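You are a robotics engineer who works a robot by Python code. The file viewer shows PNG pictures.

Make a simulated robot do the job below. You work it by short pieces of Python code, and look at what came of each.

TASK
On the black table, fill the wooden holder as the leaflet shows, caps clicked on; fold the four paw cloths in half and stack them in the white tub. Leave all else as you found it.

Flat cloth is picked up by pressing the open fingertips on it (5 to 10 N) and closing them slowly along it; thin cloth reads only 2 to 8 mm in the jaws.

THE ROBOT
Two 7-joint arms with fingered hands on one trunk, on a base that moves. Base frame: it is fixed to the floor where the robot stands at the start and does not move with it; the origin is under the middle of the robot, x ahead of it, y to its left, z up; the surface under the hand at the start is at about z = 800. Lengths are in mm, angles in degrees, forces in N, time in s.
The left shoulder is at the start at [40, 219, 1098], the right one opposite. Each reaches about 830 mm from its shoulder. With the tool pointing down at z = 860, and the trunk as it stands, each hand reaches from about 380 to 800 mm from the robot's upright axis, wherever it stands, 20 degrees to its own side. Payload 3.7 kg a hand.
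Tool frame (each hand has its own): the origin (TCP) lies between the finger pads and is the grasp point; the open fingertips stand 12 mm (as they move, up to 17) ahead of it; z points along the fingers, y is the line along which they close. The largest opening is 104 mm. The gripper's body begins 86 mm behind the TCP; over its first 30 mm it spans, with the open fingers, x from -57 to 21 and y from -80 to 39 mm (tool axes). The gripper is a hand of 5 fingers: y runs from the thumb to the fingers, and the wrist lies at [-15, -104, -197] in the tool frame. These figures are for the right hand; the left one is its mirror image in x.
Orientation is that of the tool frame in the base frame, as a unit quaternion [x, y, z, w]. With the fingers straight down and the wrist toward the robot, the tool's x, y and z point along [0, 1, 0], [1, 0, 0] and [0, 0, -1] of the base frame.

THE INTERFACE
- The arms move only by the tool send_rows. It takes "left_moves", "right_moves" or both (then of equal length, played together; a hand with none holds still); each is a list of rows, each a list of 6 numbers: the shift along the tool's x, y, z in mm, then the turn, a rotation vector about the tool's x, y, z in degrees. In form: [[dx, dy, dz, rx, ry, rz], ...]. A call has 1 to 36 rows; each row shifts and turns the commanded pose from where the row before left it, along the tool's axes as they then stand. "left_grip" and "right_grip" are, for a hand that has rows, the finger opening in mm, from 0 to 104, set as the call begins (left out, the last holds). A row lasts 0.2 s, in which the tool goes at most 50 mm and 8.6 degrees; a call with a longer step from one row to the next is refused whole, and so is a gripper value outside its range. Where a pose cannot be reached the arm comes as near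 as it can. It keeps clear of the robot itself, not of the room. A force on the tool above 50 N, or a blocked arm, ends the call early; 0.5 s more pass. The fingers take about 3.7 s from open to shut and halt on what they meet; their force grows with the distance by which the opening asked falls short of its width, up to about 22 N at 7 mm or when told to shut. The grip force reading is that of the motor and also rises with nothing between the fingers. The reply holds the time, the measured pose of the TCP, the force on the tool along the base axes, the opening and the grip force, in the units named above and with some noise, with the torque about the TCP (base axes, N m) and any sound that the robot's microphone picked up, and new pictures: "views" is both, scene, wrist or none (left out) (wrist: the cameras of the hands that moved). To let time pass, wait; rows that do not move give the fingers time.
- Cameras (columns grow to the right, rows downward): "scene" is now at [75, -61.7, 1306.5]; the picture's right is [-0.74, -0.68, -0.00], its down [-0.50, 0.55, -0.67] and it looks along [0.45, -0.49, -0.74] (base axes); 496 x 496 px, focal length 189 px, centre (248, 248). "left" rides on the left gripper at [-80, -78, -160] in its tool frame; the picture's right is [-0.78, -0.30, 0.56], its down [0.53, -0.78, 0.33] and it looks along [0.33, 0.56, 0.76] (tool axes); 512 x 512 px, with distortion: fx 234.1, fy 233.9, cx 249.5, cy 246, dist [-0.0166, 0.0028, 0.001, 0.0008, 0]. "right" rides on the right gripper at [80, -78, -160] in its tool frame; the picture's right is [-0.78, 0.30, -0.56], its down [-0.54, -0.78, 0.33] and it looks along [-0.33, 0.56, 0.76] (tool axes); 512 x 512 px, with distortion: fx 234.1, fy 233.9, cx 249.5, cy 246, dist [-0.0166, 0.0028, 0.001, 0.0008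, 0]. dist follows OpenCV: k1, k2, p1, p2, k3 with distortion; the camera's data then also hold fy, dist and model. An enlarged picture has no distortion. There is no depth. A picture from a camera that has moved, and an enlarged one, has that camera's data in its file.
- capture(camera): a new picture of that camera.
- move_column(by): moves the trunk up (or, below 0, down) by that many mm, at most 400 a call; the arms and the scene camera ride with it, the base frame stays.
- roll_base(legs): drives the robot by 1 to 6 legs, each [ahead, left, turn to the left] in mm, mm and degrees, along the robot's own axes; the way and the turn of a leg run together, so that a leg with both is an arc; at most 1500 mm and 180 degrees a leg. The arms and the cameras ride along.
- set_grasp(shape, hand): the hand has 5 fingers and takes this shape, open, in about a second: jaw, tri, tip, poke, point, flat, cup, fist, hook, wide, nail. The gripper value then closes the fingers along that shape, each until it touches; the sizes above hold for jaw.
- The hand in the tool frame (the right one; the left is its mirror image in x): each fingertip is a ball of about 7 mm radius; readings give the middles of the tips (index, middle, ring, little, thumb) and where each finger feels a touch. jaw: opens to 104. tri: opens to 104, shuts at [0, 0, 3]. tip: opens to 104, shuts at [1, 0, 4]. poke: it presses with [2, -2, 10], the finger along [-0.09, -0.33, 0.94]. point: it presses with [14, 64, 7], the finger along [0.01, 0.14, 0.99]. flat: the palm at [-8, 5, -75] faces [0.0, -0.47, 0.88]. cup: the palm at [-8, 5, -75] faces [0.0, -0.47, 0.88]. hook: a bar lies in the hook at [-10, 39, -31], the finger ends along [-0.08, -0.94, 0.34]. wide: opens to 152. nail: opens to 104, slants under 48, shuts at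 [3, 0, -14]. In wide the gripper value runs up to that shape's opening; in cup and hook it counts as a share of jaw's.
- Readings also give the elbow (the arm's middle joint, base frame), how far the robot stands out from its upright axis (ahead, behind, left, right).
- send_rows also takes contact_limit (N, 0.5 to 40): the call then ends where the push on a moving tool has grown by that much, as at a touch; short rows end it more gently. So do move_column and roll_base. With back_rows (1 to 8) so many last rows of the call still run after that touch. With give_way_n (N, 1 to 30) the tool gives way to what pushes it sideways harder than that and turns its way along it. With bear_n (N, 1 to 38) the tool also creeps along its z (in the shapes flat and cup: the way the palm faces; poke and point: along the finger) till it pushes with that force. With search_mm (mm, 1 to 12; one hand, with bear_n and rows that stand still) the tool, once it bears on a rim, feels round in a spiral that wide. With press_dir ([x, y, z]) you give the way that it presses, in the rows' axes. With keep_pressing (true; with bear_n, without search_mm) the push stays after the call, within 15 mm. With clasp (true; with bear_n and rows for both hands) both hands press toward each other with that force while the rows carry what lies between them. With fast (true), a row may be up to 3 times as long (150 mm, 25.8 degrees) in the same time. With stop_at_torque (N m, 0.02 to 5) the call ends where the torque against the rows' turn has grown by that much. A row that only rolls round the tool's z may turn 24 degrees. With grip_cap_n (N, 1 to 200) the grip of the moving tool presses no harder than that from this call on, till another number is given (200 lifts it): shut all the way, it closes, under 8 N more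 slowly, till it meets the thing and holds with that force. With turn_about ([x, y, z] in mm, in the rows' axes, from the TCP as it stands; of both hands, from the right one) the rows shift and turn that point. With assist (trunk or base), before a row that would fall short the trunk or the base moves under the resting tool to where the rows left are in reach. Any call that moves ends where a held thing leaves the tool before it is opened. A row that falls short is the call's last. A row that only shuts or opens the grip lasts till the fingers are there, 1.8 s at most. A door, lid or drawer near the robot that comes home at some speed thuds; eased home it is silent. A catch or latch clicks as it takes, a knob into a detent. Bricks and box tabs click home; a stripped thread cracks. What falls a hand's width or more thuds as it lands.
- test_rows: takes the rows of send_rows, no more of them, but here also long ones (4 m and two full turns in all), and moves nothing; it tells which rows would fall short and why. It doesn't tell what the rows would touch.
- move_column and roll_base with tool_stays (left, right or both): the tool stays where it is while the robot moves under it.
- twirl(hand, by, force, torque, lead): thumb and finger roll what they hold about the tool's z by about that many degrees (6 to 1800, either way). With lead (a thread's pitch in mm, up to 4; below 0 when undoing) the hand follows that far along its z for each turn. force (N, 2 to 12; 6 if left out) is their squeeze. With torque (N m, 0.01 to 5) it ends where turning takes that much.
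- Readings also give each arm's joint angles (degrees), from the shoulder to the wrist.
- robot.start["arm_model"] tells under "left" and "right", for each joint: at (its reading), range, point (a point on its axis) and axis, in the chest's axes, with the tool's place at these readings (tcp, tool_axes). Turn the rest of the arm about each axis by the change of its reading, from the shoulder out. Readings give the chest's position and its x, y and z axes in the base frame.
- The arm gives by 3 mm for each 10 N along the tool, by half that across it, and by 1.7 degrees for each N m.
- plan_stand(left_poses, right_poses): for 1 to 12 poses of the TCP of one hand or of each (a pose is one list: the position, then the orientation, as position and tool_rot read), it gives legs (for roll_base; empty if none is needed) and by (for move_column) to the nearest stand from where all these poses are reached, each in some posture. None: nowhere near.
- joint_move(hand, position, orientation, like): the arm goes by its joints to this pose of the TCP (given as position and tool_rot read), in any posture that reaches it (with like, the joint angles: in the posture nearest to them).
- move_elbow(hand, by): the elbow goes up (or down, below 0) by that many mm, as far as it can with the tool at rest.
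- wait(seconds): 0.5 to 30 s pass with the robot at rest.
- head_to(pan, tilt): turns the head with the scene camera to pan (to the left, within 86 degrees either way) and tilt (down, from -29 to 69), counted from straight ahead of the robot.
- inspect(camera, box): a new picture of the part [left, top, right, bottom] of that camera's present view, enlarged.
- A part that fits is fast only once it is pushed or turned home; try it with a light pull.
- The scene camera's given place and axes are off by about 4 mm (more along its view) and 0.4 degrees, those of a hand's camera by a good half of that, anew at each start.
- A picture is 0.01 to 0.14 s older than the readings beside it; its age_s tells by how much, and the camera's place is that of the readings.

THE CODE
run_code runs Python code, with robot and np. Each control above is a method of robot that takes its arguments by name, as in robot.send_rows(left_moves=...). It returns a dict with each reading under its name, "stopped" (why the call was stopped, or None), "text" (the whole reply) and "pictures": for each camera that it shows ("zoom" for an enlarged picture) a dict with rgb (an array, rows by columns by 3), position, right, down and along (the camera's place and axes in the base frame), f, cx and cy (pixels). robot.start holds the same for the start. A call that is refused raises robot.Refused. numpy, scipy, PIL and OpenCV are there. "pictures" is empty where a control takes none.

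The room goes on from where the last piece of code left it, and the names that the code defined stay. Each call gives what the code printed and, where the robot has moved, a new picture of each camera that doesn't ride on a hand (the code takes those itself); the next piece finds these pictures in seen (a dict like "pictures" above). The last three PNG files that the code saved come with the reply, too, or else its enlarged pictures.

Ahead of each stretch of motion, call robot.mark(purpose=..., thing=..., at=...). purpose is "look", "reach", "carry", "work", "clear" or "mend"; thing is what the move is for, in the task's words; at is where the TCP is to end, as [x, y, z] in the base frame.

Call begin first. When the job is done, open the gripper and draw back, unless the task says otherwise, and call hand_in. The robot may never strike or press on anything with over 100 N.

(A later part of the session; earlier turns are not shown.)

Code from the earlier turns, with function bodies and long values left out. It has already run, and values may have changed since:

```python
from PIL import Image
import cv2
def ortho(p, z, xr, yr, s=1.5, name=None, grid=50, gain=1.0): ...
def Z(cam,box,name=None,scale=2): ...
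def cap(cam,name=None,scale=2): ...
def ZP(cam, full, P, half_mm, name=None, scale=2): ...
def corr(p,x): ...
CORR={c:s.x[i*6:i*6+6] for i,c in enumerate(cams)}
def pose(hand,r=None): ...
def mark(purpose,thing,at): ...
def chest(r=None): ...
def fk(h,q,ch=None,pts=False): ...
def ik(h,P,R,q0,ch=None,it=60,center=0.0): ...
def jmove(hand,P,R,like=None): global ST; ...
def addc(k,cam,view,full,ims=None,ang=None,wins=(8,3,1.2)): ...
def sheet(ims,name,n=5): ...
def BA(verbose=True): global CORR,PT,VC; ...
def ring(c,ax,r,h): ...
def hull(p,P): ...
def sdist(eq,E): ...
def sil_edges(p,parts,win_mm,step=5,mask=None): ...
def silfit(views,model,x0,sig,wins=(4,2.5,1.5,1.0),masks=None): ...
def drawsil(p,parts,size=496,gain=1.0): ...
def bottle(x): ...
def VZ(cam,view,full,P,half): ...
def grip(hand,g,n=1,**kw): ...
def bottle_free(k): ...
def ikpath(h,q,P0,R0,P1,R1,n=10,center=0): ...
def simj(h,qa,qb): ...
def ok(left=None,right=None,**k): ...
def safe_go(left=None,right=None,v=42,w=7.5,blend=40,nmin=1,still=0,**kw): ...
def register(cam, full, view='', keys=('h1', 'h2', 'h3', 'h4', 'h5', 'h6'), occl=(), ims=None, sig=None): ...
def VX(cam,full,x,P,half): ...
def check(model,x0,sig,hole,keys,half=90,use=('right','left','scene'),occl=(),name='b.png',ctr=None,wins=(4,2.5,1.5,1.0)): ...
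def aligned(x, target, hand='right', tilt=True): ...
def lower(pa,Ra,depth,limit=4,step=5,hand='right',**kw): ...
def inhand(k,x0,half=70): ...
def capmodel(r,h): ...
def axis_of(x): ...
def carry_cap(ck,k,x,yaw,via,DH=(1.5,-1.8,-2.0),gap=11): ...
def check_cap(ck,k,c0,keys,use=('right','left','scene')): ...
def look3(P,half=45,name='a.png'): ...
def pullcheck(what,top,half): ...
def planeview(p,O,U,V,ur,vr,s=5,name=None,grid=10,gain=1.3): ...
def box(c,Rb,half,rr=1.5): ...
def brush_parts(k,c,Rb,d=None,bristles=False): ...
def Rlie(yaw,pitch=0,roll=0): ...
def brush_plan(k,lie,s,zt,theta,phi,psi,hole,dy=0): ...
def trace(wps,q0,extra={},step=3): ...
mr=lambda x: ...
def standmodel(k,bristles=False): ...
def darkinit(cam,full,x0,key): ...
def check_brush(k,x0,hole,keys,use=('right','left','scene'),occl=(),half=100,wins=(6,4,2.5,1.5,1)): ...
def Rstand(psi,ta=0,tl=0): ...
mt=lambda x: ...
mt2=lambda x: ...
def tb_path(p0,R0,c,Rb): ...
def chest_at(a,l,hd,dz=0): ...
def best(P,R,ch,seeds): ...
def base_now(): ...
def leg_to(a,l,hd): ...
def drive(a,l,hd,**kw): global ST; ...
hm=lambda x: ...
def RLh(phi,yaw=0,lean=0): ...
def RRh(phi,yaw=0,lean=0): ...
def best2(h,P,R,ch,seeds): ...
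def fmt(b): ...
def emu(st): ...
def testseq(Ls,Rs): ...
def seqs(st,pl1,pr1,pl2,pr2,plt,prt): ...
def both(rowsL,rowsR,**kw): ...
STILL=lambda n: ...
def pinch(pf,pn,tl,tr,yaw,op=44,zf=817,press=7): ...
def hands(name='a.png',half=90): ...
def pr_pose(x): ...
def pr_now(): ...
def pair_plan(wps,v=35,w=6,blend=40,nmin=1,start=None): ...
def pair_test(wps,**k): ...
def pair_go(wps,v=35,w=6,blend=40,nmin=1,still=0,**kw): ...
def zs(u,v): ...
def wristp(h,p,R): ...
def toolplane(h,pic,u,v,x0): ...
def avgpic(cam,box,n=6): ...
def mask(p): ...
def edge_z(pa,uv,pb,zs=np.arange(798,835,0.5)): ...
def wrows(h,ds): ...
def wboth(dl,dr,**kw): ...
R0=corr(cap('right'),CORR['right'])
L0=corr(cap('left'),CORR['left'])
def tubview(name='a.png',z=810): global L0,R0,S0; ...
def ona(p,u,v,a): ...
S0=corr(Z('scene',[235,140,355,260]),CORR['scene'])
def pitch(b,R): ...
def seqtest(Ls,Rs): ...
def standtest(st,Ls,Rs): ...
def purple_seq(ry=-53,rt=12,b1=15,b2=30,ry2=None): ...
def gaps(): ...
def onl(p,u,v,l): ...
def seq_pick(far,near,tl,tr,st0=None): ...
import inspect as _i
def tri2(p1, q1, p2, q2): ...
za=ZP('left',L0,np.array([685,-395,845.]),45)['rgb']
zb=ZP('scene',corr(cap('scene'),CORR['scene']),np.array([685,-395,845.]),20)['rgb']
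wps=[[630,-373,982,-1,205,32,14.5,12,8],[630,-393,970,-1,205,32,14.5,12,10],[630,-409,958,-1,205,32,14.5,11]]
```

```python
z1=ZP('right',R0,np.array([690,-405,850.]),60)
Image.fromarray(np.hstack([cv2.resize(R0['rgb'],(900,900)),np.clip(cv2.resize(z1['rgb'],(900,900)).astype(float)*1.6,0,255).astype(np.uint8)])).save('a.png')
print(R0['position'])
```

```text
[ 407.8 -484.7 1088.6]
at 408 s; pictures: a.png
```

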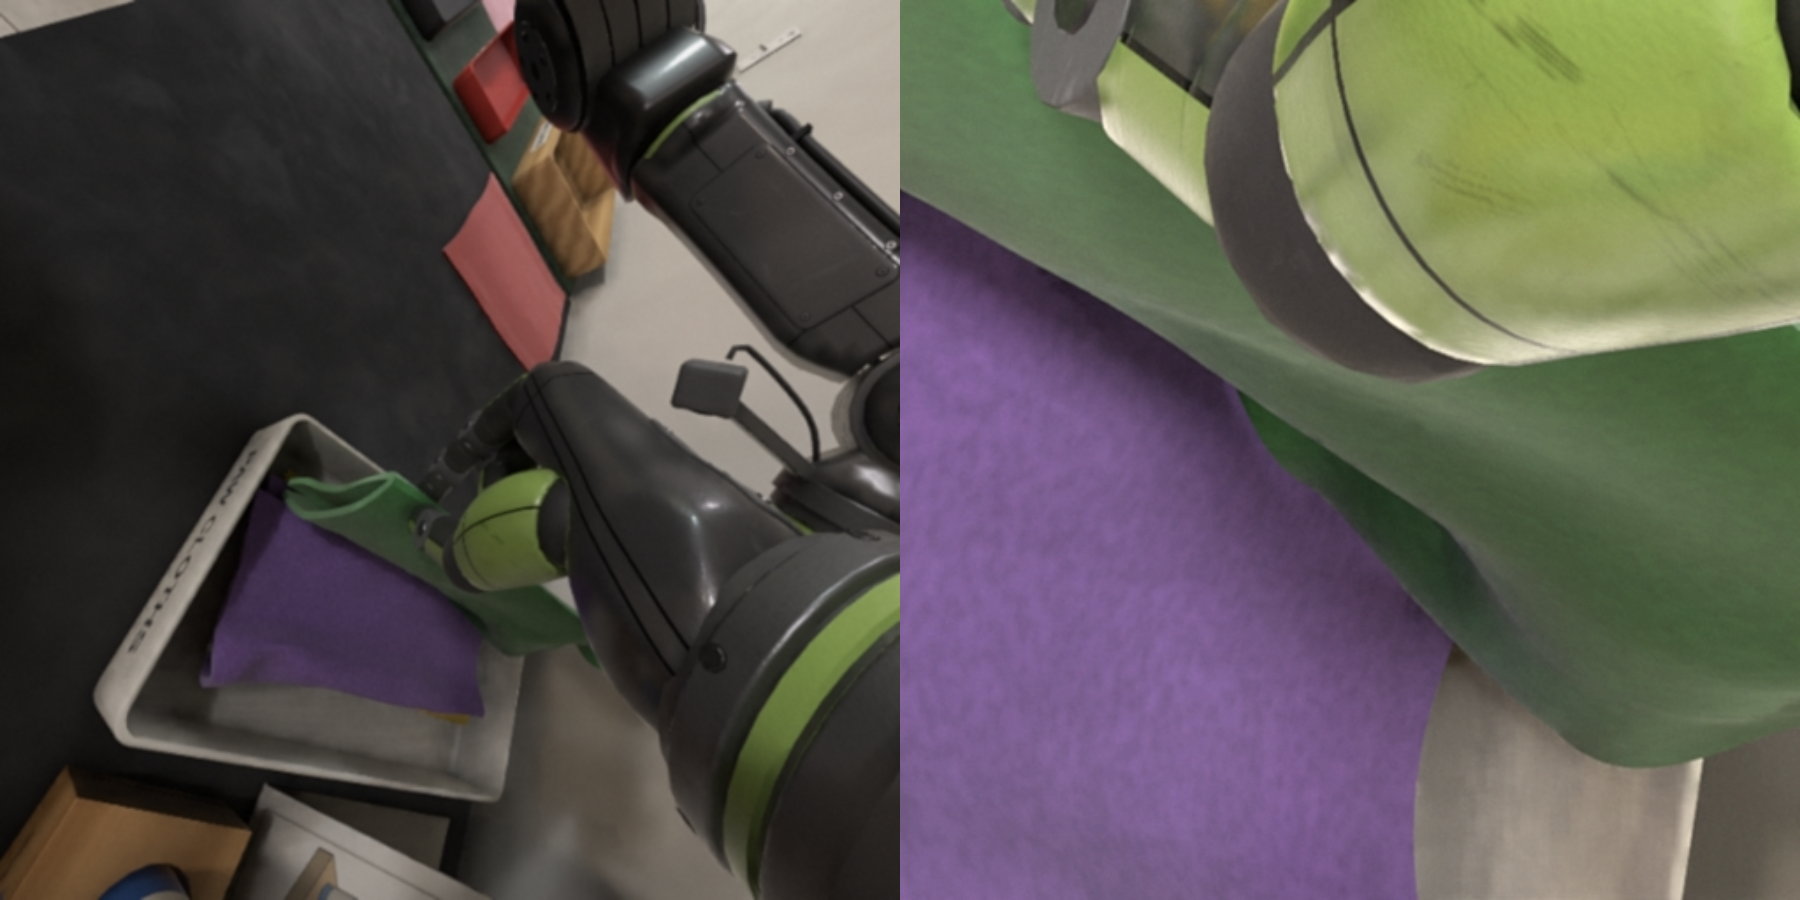

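```python
wps=[[629,-398,988,-0.5,205,34,13.5,11,15],[628,-358,990,2,204.5,37,12,11,10],[628,-357,973,2,204.5,37,12,11,6],[628,-385,966,0.5,204.5,37,12,11,10],[628,-412,960,-1.5,204.5,37,12,11]]
print(pair_test(wps,v=11))
pair_go(wps,v=11)
print(gaps(),pr_now())
tubview('a.png',832)
z1=ZP('right',R0,np.array([690,-405,850.]),60)
Image.fromarray(np.hstack([cv2.resize(Z('scene',[250,165,330,245])['rgb'],(700,700)),cv2.resize(ZP('left',L0,np.array([680,-385,845.]),70)['rgb'],(700,700)),np.clip(cv2.resize(z1['rgb'],(700,700)).astype(float)*1.6,0,255).astype(np.uint8)])).save('b.png')
```

```text
(16, ['every row is in reach'])
left p [ 730.1 -414.   966.2] eul [ 37.1   0.  -91.4] F [-2.   0.  -1.5] open 0.0 grip 15.9 q [ 77.  18. -56.  65.  64. -60. -50.]
right p [ 526.1 -408.8  953.9] eul [-12.    0.1  88.7] F [ 2.2 -0.5 -0.2] open 10.3 grip 15.6 q [ 89.  24. -78.  84. 106. -67. -49.]
t 411.2 stopped None ["left joints allow a turn about the tool's z of: [40.0, -50.0]", "right joints allow a turn about the tool's z of: [200.0, -120.0]"]
left [-2.7 -1.9  2.3] [  0.2 -16.1   4. ]
right [ 1.1 10.6  2.9] [-0.4 -3.8  1.5]
[14.6, 14.5] [ 628.1 -411.4  960.    -1.5  204.1   37.1   12.    12.3]
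at 412 s; pictures: scene, a.png
```

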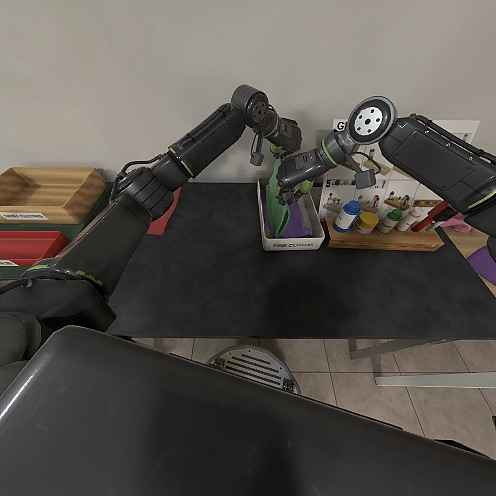

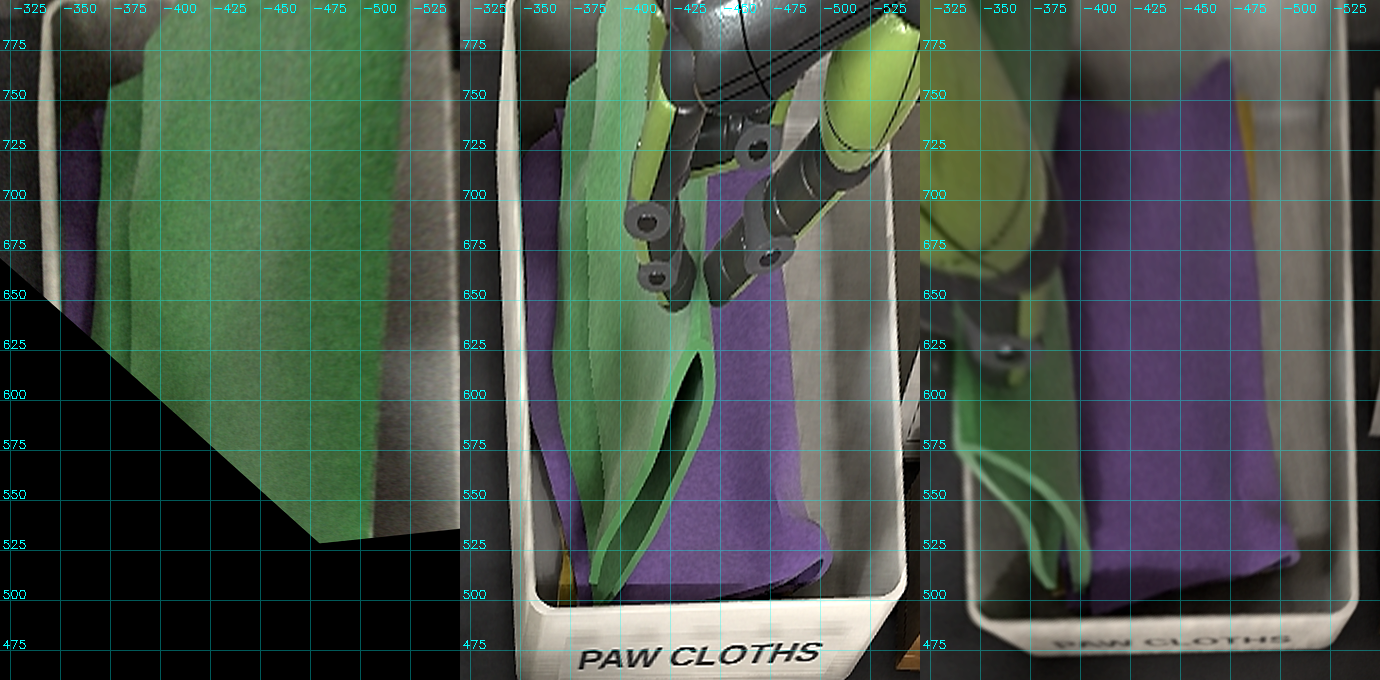

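```python
mark('carry','green paw cloth',[734,-470,866])
wps=[[628,-409,938,-1,205,35,13,10,8],[629,-416,922,-1,205.5,33,14,9]]
pair_go(wps,v=10)
print(gaps(),pr_now())
tubview('a.png',832)
Image.fromarray(np.hstack([cv2.resize(Z('scene',[250,165,330,245])['rgb'],(750,750)),cv2.resize(ZP('left',L0,np.array([680,-385,845.]),90)['rgb'],(750,750))])).save('b.png')
```

```text
left p [ 730.6 -418.1  925.9] eul [ 32.7  -0.  -91.2] F [-1.  -0.2 -0.9] open 0.0 grip 16.2 q [ 75.  16. -57.  60.  67. -58. -53.]
right p [ 526.  -414.6  917.4] eul [-14.    0.   88.6] F [ 1.9 -0.4 -0.5] open 10.3 grip 16.2 q [ 84.  26. -79.  87. 102. -63. -51.]
t 413.4 stopped None ["left joints allow a turn about the tool's z of: [30.0, -60.0]", "right joints allow a turn about the tool's z of: [200.0, -130.0]"]
left [-2.7 -1.9  2.3] [  0.2 -16.1   4. ]
right [ 1.1 10.6  2.9] [-0.4 -3.8  1.5]
[14.6, 14.5] [ 628.3 -416.4  921.6   -1.   204.6   32.7   14.     8.5]
at 413 s; pictures: scene, a.png, b.png
```

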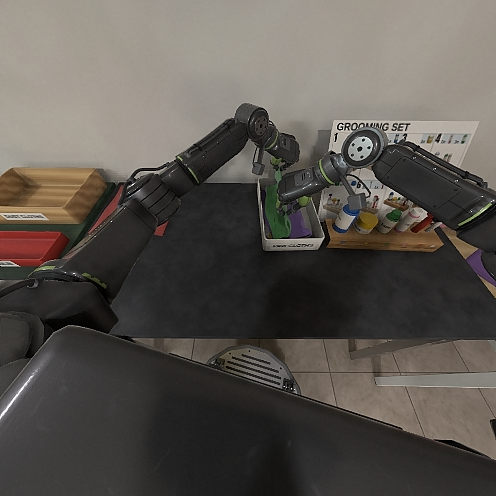

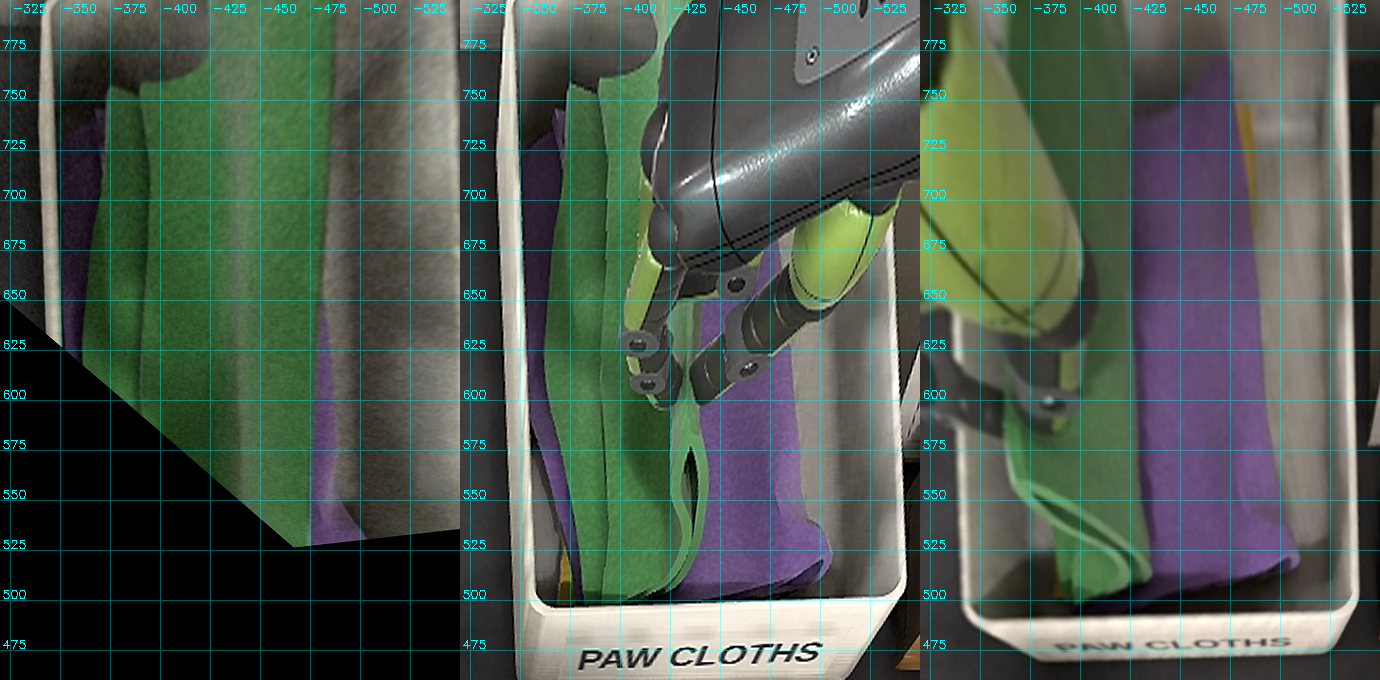

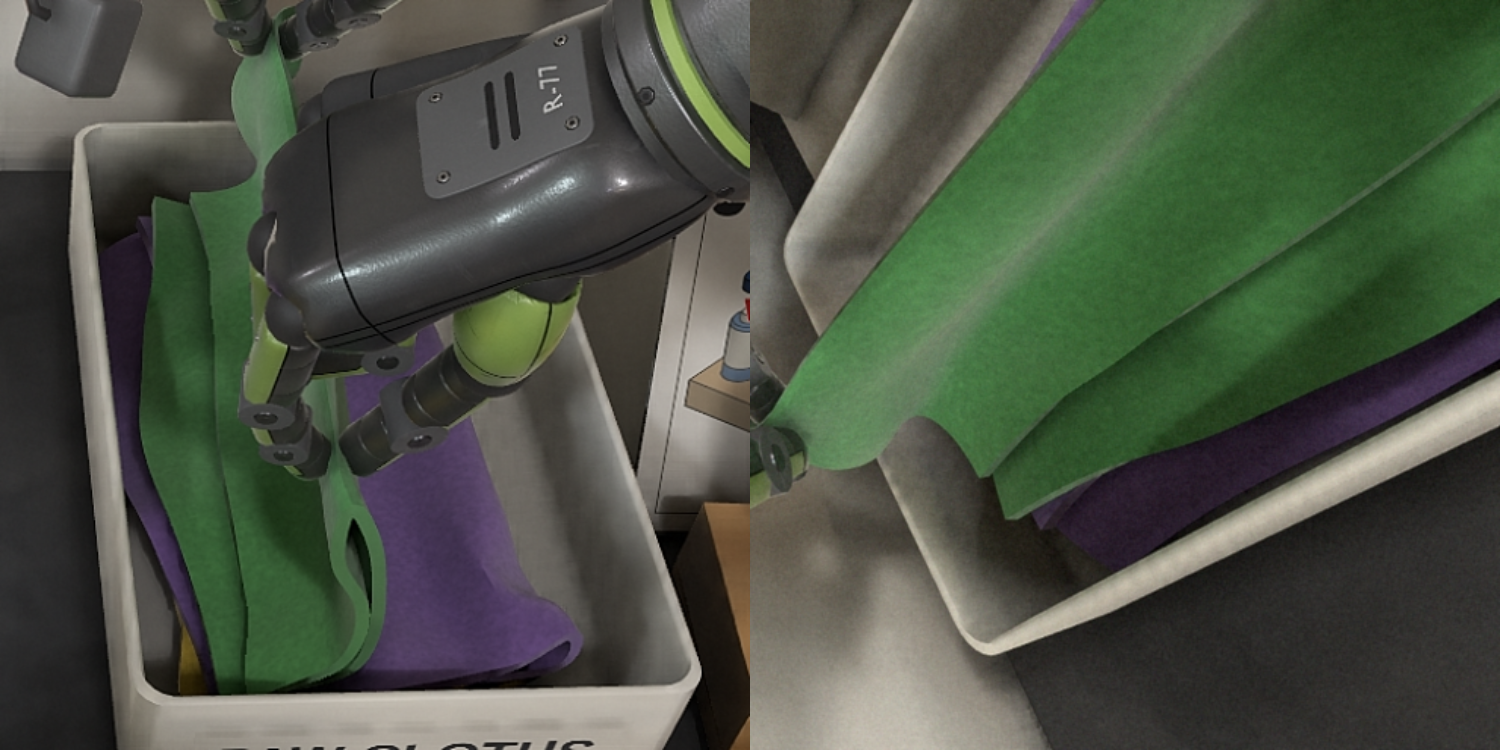

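```python
print(pr_now())
wps=[[630,-438,889,-1.5,206,30,16,7,20],[631,-467,863,-2,206.5,27,18,4]]
print(pair_test(wps,v=13))
pair_go(wps,v=13)
print(gaps(),pr_now())
tubview('a.png',835)
Image.fromarray(np.hstack([cv2.resize(Z('scene',[250,165,330,245])['rgb'],(750,750)),cv2.resize(ZP('left',L0,np.array([680,-400,845.]),110)['rgb'],(750,750))])).save('b.png')
```

```text
[ 628.3 -416.4  921.6   -1.   204.6   32.7   14.     8.5]
(9, ['every row is in reach'])
left p [ 734.5 -471.   864.3] eul [ 27.2   0.1 -91.8] F [-2.   0.1 -0.8] open 0.0 grip 16.7 q [ 76.   2. -56.  35.  70. -54. -64.]
right p [ 528.2 -463.2  860.7] eul [-18.2  -0.3  88.1] F [ 2.2 -0.4  0.2] open 10.3 grip 16.4 q [ 77.  33. -79.  90.  98. -57. -60.]
t 415.5 stopped None ["left joints allow a turn about the tool's z of: [0.0, -70.0]", "right joints allow a turn about the tool's z of: [140.0, -140.0]"]
left [-2.7 -1.9  2.3] [  0.2 -16.1   4. ]
right [ 1.1 10.6  2.9] [-0.4 -3.8  1.5]
[14.6, 14.5] [ 631.3 -467.1  862.5   -2.2  206.5   27.2   18.2    3.6]
at 416 s; pictures: scene, a.png, b.png
```

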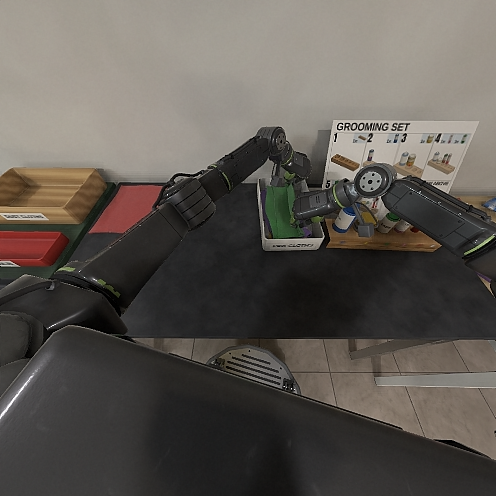

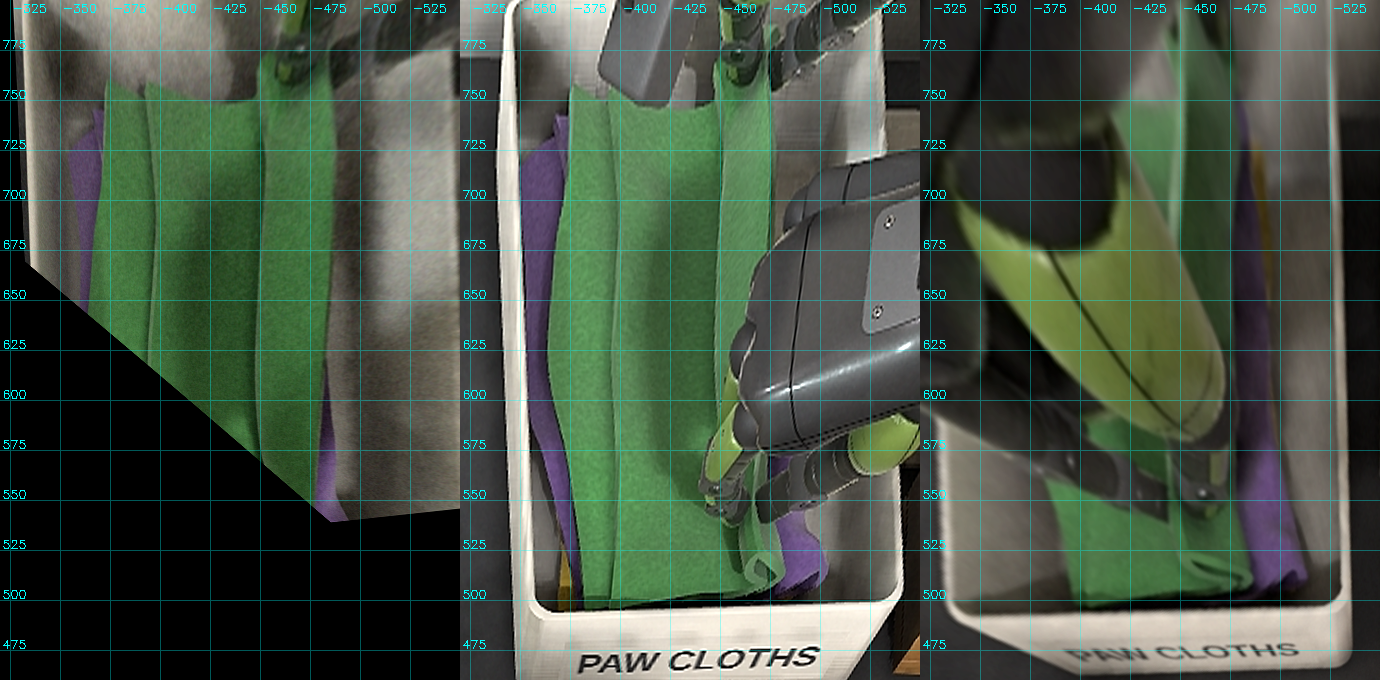

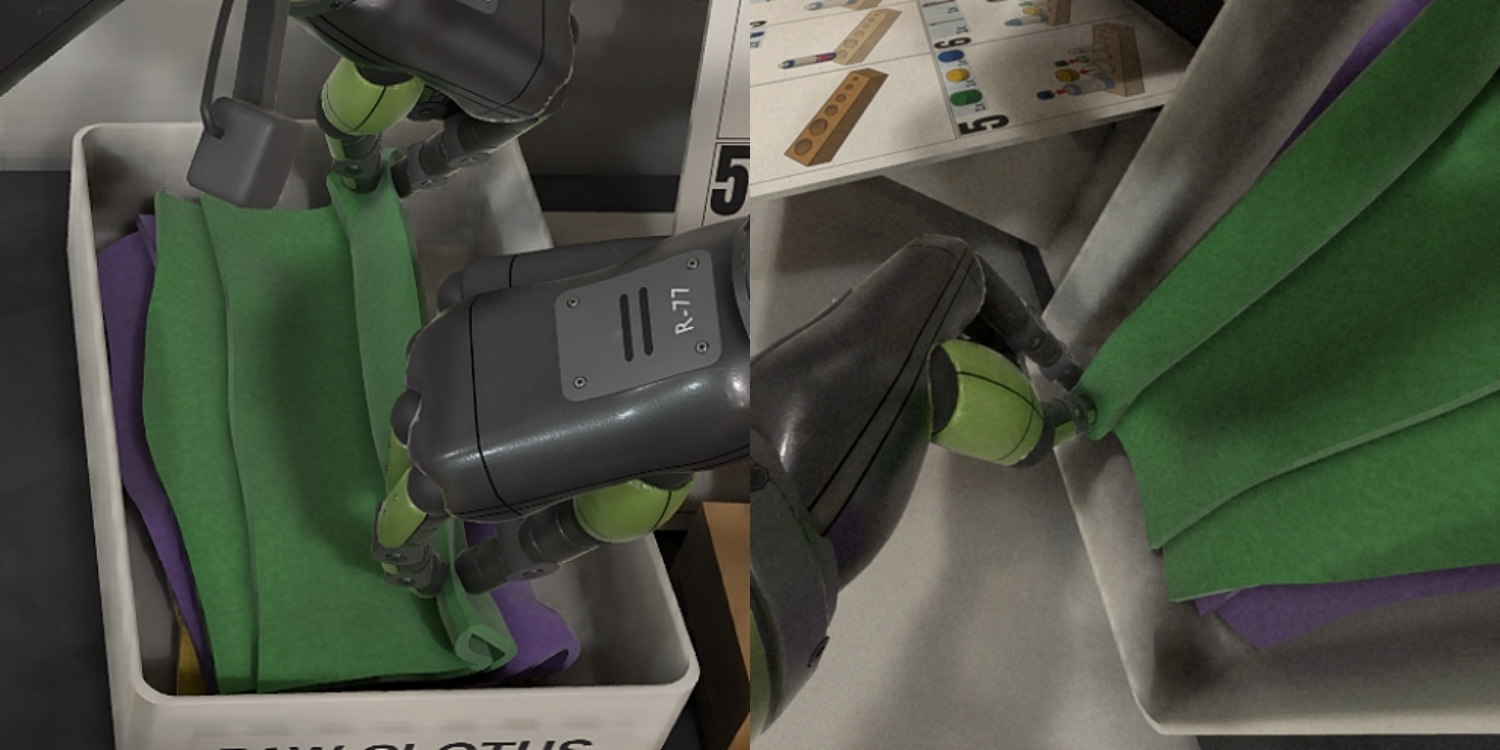

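```python
print(pr_now())
wps=[[631,-478,864,-2,206.5,27,18,4]]
print(pair_test(wps,v=6))
pair_go(wps,v=6)
print(gaps(),pr_now())
tubview('a.png',835)
Image.fromarray(np.hstack([cv2.resize(Z('scene',[250,165,330,245])['rgb'],(750,750)),cv2.resize(ZP('left',L0,np.array([680,-420,845.]),110)['rgb'],(750,750))])).save('b.png')
```

```text
[ 631.3 -467.1  862.5   -2.2  206.5   27.2   18.2    3.6]
(2, ['every row is in reach'])
left p [ 734.7 -482.1  865.9] eul [ 27.    0.1 -92.3] F [-2.3  0.1 -1.1] open 0.0 grip 16.4 q [ 77.  -1. -55.  30.  71. -53. -67.]
right p [ 527.7 -475.5  863.1] eul [-18.2  -0.3  88.1] F [ 2.4 -0.3 -0.1] open 10.3 grip 15.9 q [ 78.  34. -80.  89. 100. -57. -61.]
t 416.3 stopped None ["left joints allow a turn about the tool's z of: [0.0, -70.0]", "right joints allow a turn about the tool's z of: [140.0, -130.0]"]
left [-2.7 -1.9  2.3] [  0.2 -16.1   4. ]
right [ 1.1 10.6  2.9] [-0.4 -3.8  1.5]
[14.6, 14.5] [ 631.2 -478.8  864.5   -1.8  207.1   27.    18.2    2.8]
at 416 s; pictures: scene, a.png, b.png
```

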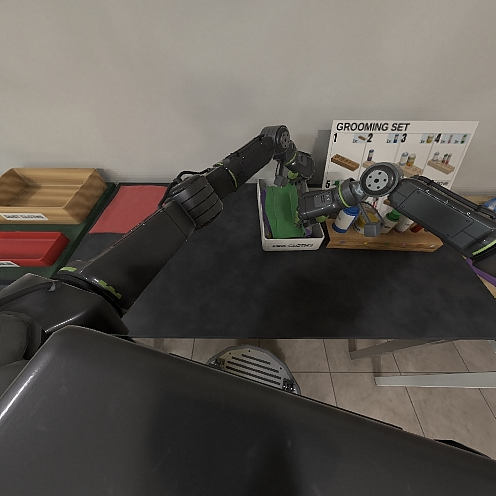

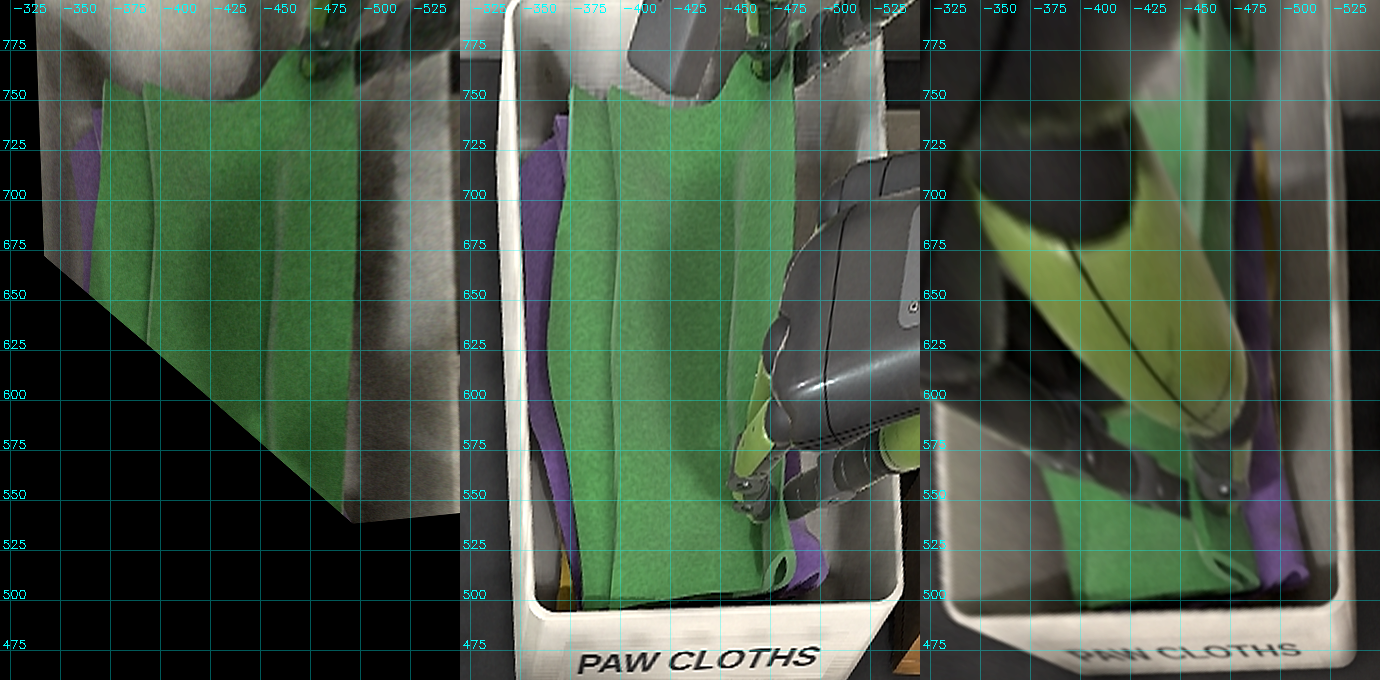

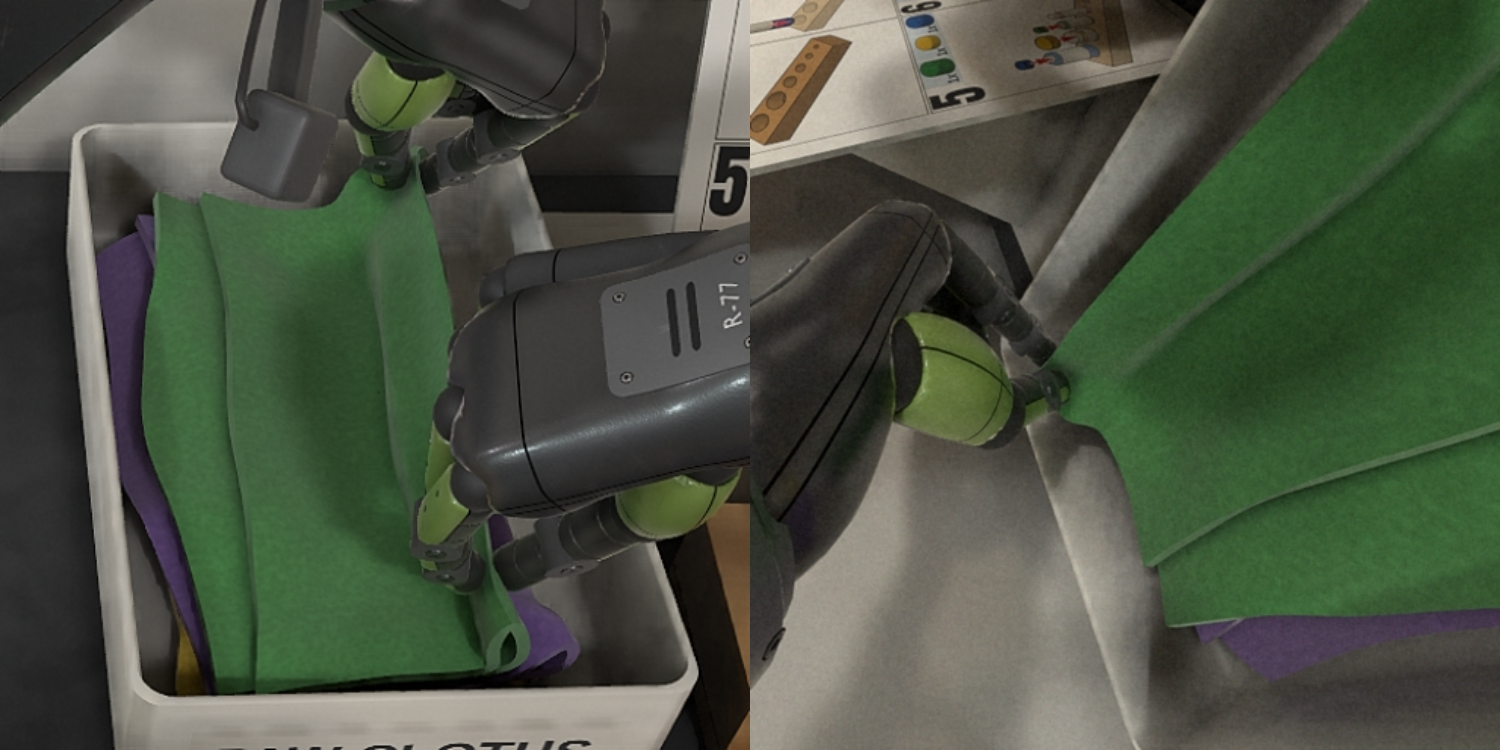

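```python
mark('clear','green paw cloth',[734,-465,935])
wboth([[0,0,0],[0,0,0],[0,0,1],[0,0,3]],[[0,-2,0],[0,-2,0],[0,0,1],[0,0,3]],left_grip=24,right_grip=28)
print(gaps())
tubview('a.png',835)
Image.fromarray(np.hstack([cv2.resize(Z('scene',[250,165,330,245])['rgb'],(750,750)),cv2.resize(ZP('left',L0,np.array([680,-420,845.]),110)['rgb'],(750,750))])).save('b.png')
```

```text
left p [ 732.9 -479.5  869.5] eul [ 26.5   0.2 -92.3] F [ 0.3 -0.3 -1.1] open 23.9 grip 0.0 q [ 77.  -1. -55.  31.  71. -54. -66.]
right p [ 526.8 -477.2  866. ] eul [-18.2  -0.3  88.1] F [ 0.2 -0.6 -0.1] open 29.3 grip 0.1 q [ 78.  35. -79.  90. 100. -58. -61.]
t 418.3 stopped None ["left joints allow a turn about the tool's z of: [0.0, -70.0]", "right joints allow a turn about the tool's z of: [140.0, -130.0]"]
left [ 0.4 18.8  3.9] [ -0.1 -19.8   3.6]
right [ 0.6 21.8  4.6] [ -0.3 -21.9   2.8]
[38.6, 43.7]
at 418 s; pictures: scene, a.png, b.png
```

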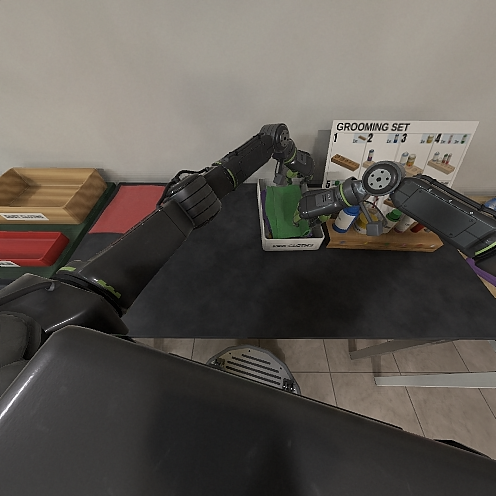

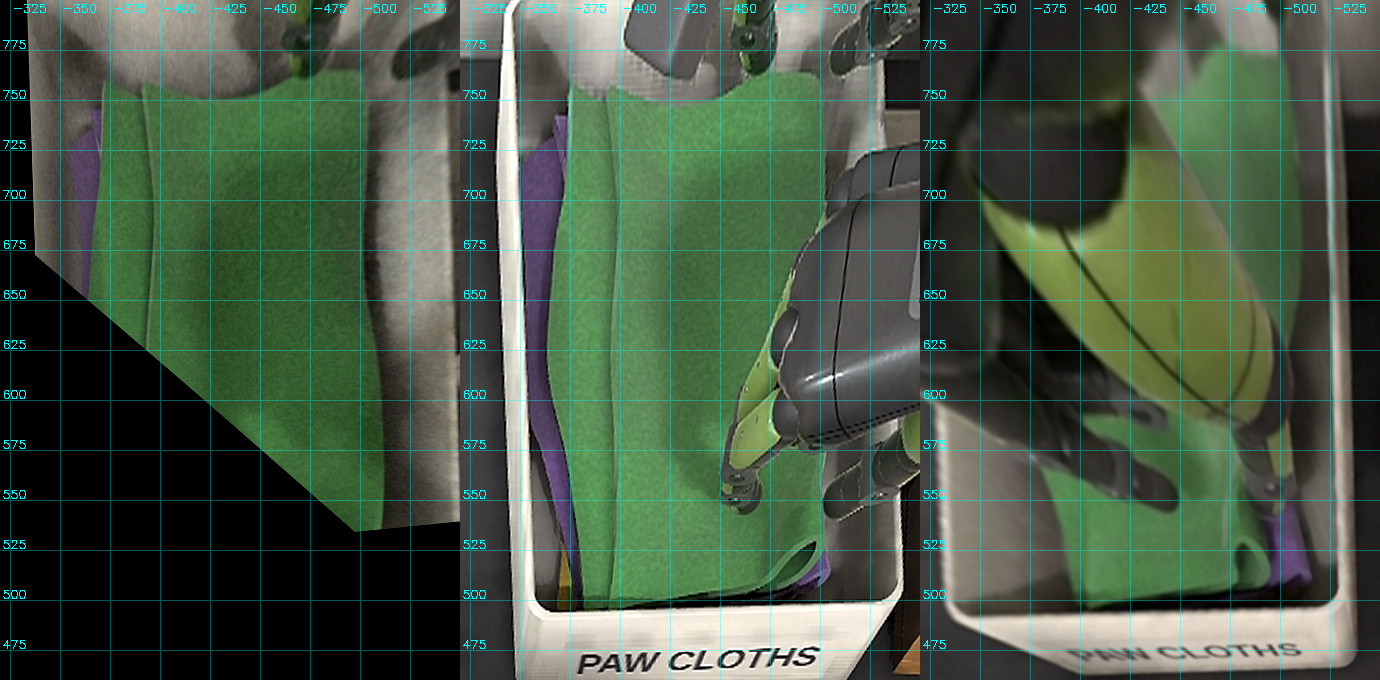

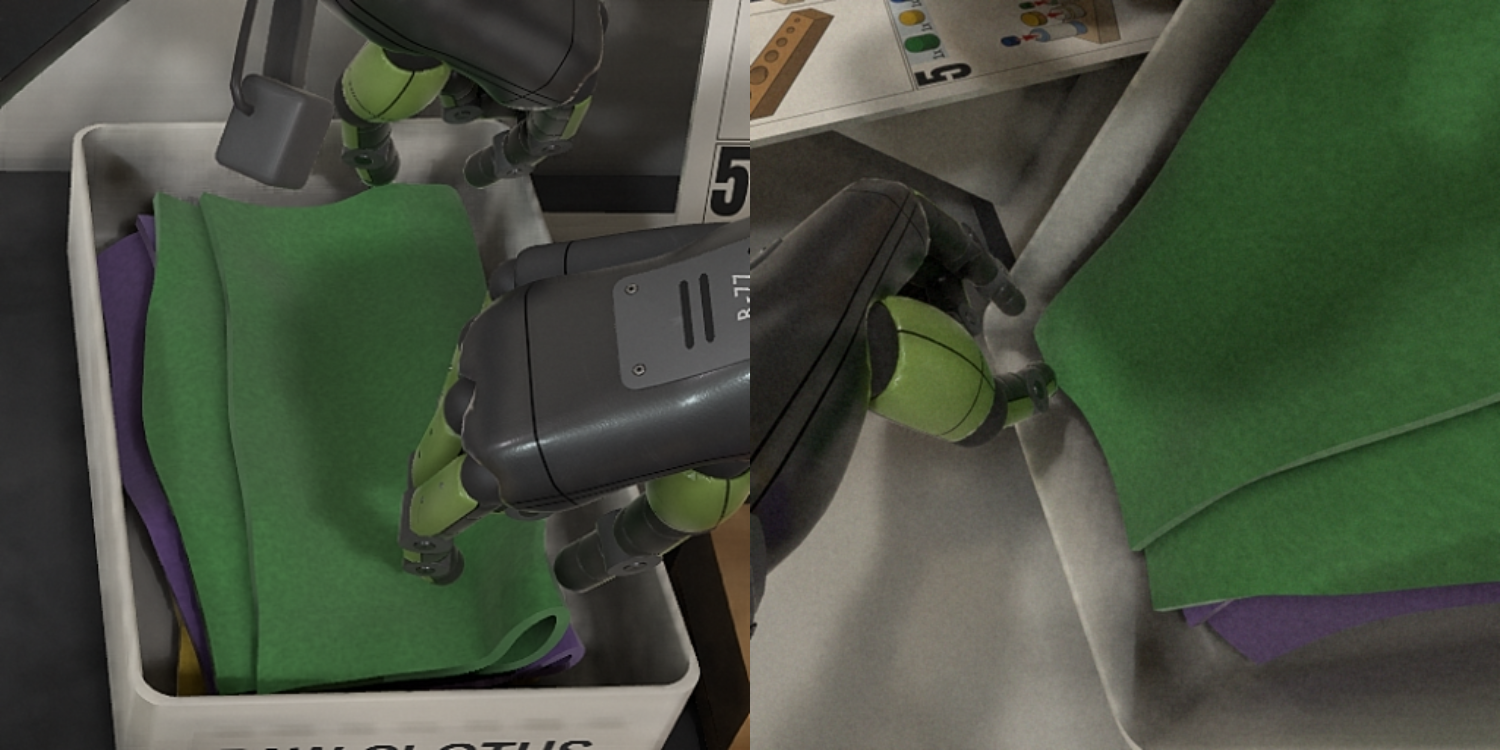

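```python
print('far bottom corner',tri2(L0,[758,-372,835],S0,[756,-375,835]))
print('far top corner',tri2(L0,[757,-392,835],S0,[756,-395,835]))
print('near top corner',tri2(R0,[497,-404,835],S0,[496,-395,835]))
print('near fold',tri2(R0,[532,-484,835],S0,[533,-498,835]))
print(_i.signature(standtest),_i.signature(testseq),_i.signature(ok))
Lp=[(np.array([735,-470,930.]),RLh(27,-2),40),(np.array([760,-300,925.]),RLh(27,-3),60),(np.array([770,-176,885.]),RLh(27,-3))]
Rp=[(np.array([528,-468,930.]),RRh(19,-2),40),(np.array([555,-295,925.]),RRh(21,-3),60),(np.array([568,-165,885.]),RRh(22,-3))]
print(ok(Lp,Rp,v=42,w=7.5,blend=40,nmin=1))
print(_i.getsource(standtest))
```

```text
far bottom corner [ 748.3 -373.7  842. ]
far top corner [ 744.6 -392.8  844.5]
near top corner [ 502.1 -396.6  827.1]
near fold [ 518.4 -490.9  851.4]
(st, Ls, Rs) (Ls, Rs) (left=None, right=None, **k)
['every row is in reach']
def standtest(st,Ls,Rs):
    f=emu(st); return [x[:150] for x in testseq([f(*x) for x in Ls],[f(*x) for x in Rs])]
at 418 s; pictures: scene
```

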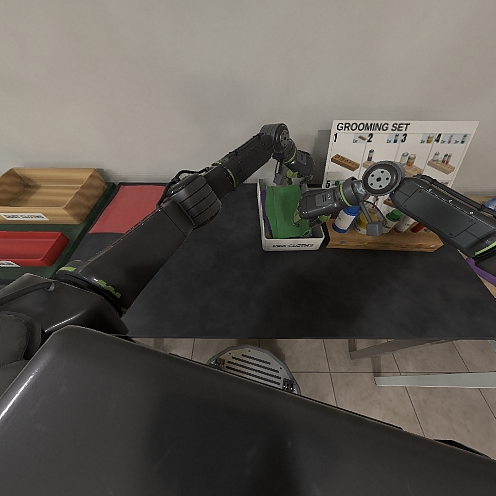

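```python
mark('reach','red paw cloth',[778,102,812])
safe_go(left=Lp,right=Rp,v=42,left_grip=46,right_grip=46)
St=corr(Z('scene',[250,165,330,245]),CORR['scene']); Image.fromarray(St['rgb']).resize((800,800)).save('b.png')
Rt=corr(cap('right'),CORR['right']); Lt=corr(cap('left'),CORR['left'])
drive(25,-15,-15)
print(pose('left')[0],pose('right')[0])
Lg=corr(cap('left'),CORR['left']); Rg=corr(cap('right'),CORR['right']); Sg=corr(cap('scene'),CORR['scene'])
Image.fromarray(np.hstack([ortho(p,799,(500,850),(-70,270),1.5,grid=25,gain=1.3) for p in (Lg,Sg,Rg)])).save('a.png')
```

```text
left p [ 769.4 -175.4  885.4] eul [ 26.7  -0.1 -92.7] F [ 0.1 -0.4 -1. ] open 44.8 grip 0.1 q [ 69.  37. -47.  52.  88. -69. -84.]
right p [ 569.3 -163.   883. ] eul [-21.6   0.3  86.7] F [-0.  -0.9  0.1] open 45.6 grip 0.0 q [ 85. -13. -87.  61.  85. -49. -35.]
t 421.5 stopped None ["left joints allow a turn about the tool's z of: [30.0, -70.0]", "right joints allow a turn about the tool's z of: [90.0, -20.0]"]
left p [758.9 113.3 885.5] eul [ 26.8  -0.  -92.3] F [ 0.3 -0.1 -1. ] open 44.8 grip 0.1 q [ 70.  37. -47.  52.  88. -69. -84.]
right p [558.4 124.3 882.7] eul [-21.5   0.2  87.1] F [ 0.2 -0.7 -0.5] open 45.6 grip 0.3 q [ 85. -13. -87.  61.  85. -49. -35.]
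t 424.1 stopped None []
leg [-83.2 265.6   0.3] base [24.4 -7.1] -14.600000000000001 elbows [ 406.7  300.2 1019. ] [ 325.1 -221.  1070.9] [720.0, 380.0, 480.0, 280.0]
[758.9 113.3 885.5] [558.4 124.3 882.7]
at 424 s; pictures: scene, b.png, a.png
```

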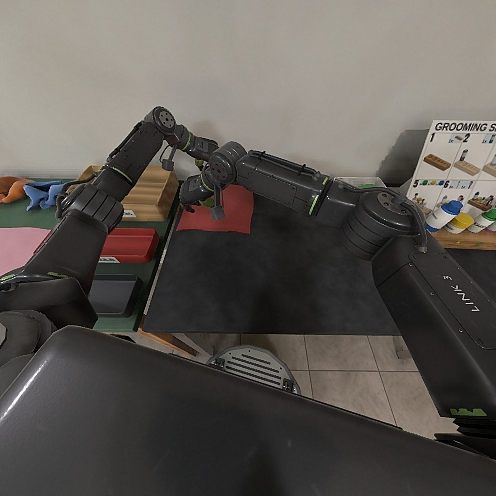

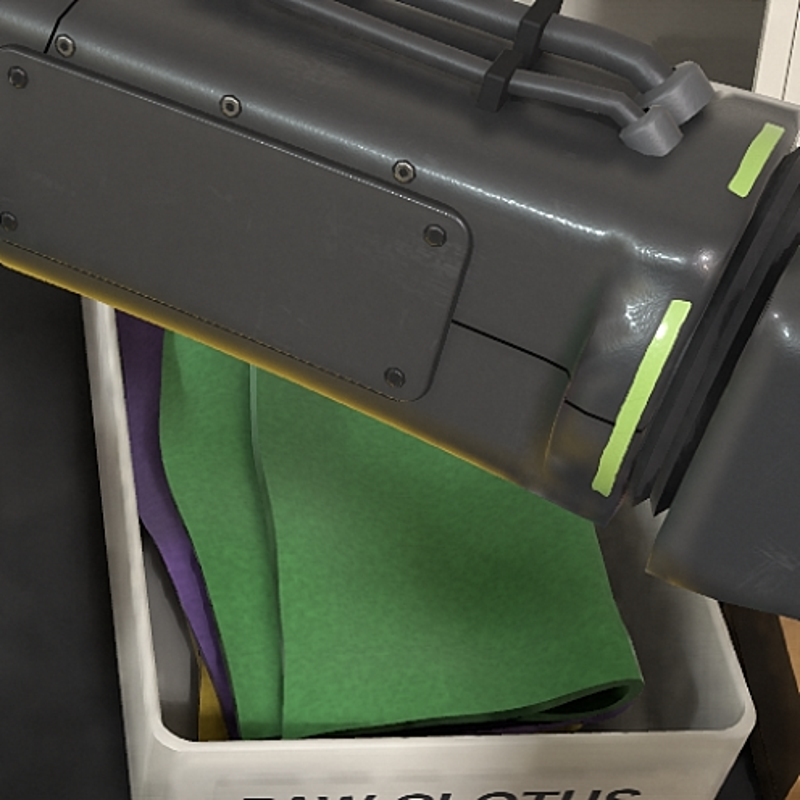

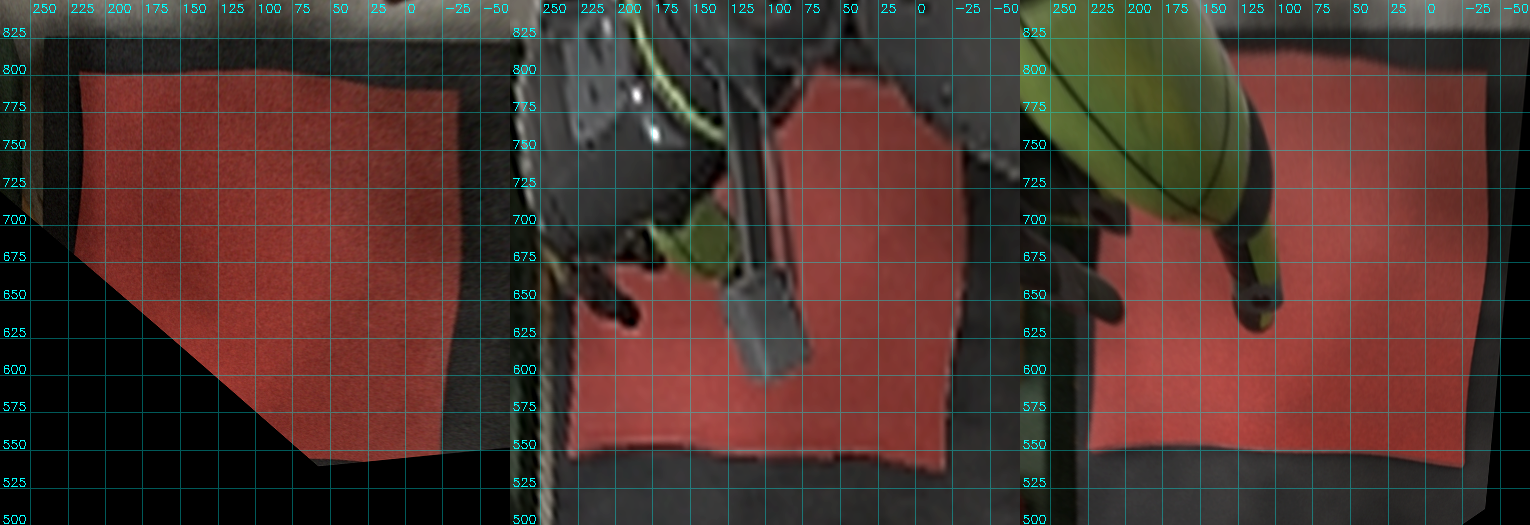

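```python
safe_go(left=[(np.array([770,102,845.]),RLh(27,-2.5),15),(np.array([771.5,101.5,817.]),RLh(27,-2.5))],right=[(np.array([571,109,845.]),RRh(22,-2.5),15),(np.array([572.5,108.3,816.]),RRh(22,-2.5))],v=20,nmin=3)
both(STILL(7),STILL(7),bear_n=7)
print(pose('left')[0],pose('right')[0])
Lg=corr(cap('left'),CORR['left']); Rg=corr(cap('right'),CORR['right'])
Image.fromarray(np.hstack([ortho(p,799,(500,850),(-70,270),1.5,grid=25,gain=1.3) for p in (Lg,Rg)])).save('a.png')
```

```text
left p [771.9 100.5 816.9] eul [ 26.8  -0.  -92.3] F [-0.  -0.2 -0.9] open 44.8 grip 0.1 q [ 66.  31. -46.  41.  87. -64. -93.]
right p [572.  106.2 816.9] eul [-21.8  -0.1  87.6] F [-0.2 -0.5 -0.2] open 45.6 grip 0.1 q [ 77. -13. -88.  56.  83. -45. -43.]
t 426.1 stopped None ["left joints allow a turn about the tool's z of: [10.0, -70.0]", "right joints allow a turn about the tool's z of: [90.0, -20.0]"]
left p [775.4 100.9 811.1] eul [ 26.9  -0.  -92.2] F [-4.5  0.8  5.6] open 46.4 grip 0.0 q [ 67.  29. -45.  36.  88. -63. -96.]
right p [574.3 107.  810.6] eul [-22.1  -0.1  87.6] F [-2.7 -2.   6.5] open 44.1 grip 0.1 q [ 76. -14. -88.  54.  84. -44. -46.]
t 428.1 stopped None ['left_mean force: [-2.28, 1.56, 3.24]', 'right_mean force: [-2.01, -0.69, 3.93]', "left joints allow a turn about the tool's z of: [10.0, -70.0]", "right joints allow a turn about the tool's z of: [80.0, -20.0]"]
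[775.4 100.9 811.1] [574.3 107.  810.6]
at 428 s; pictures: scene, a.png
```

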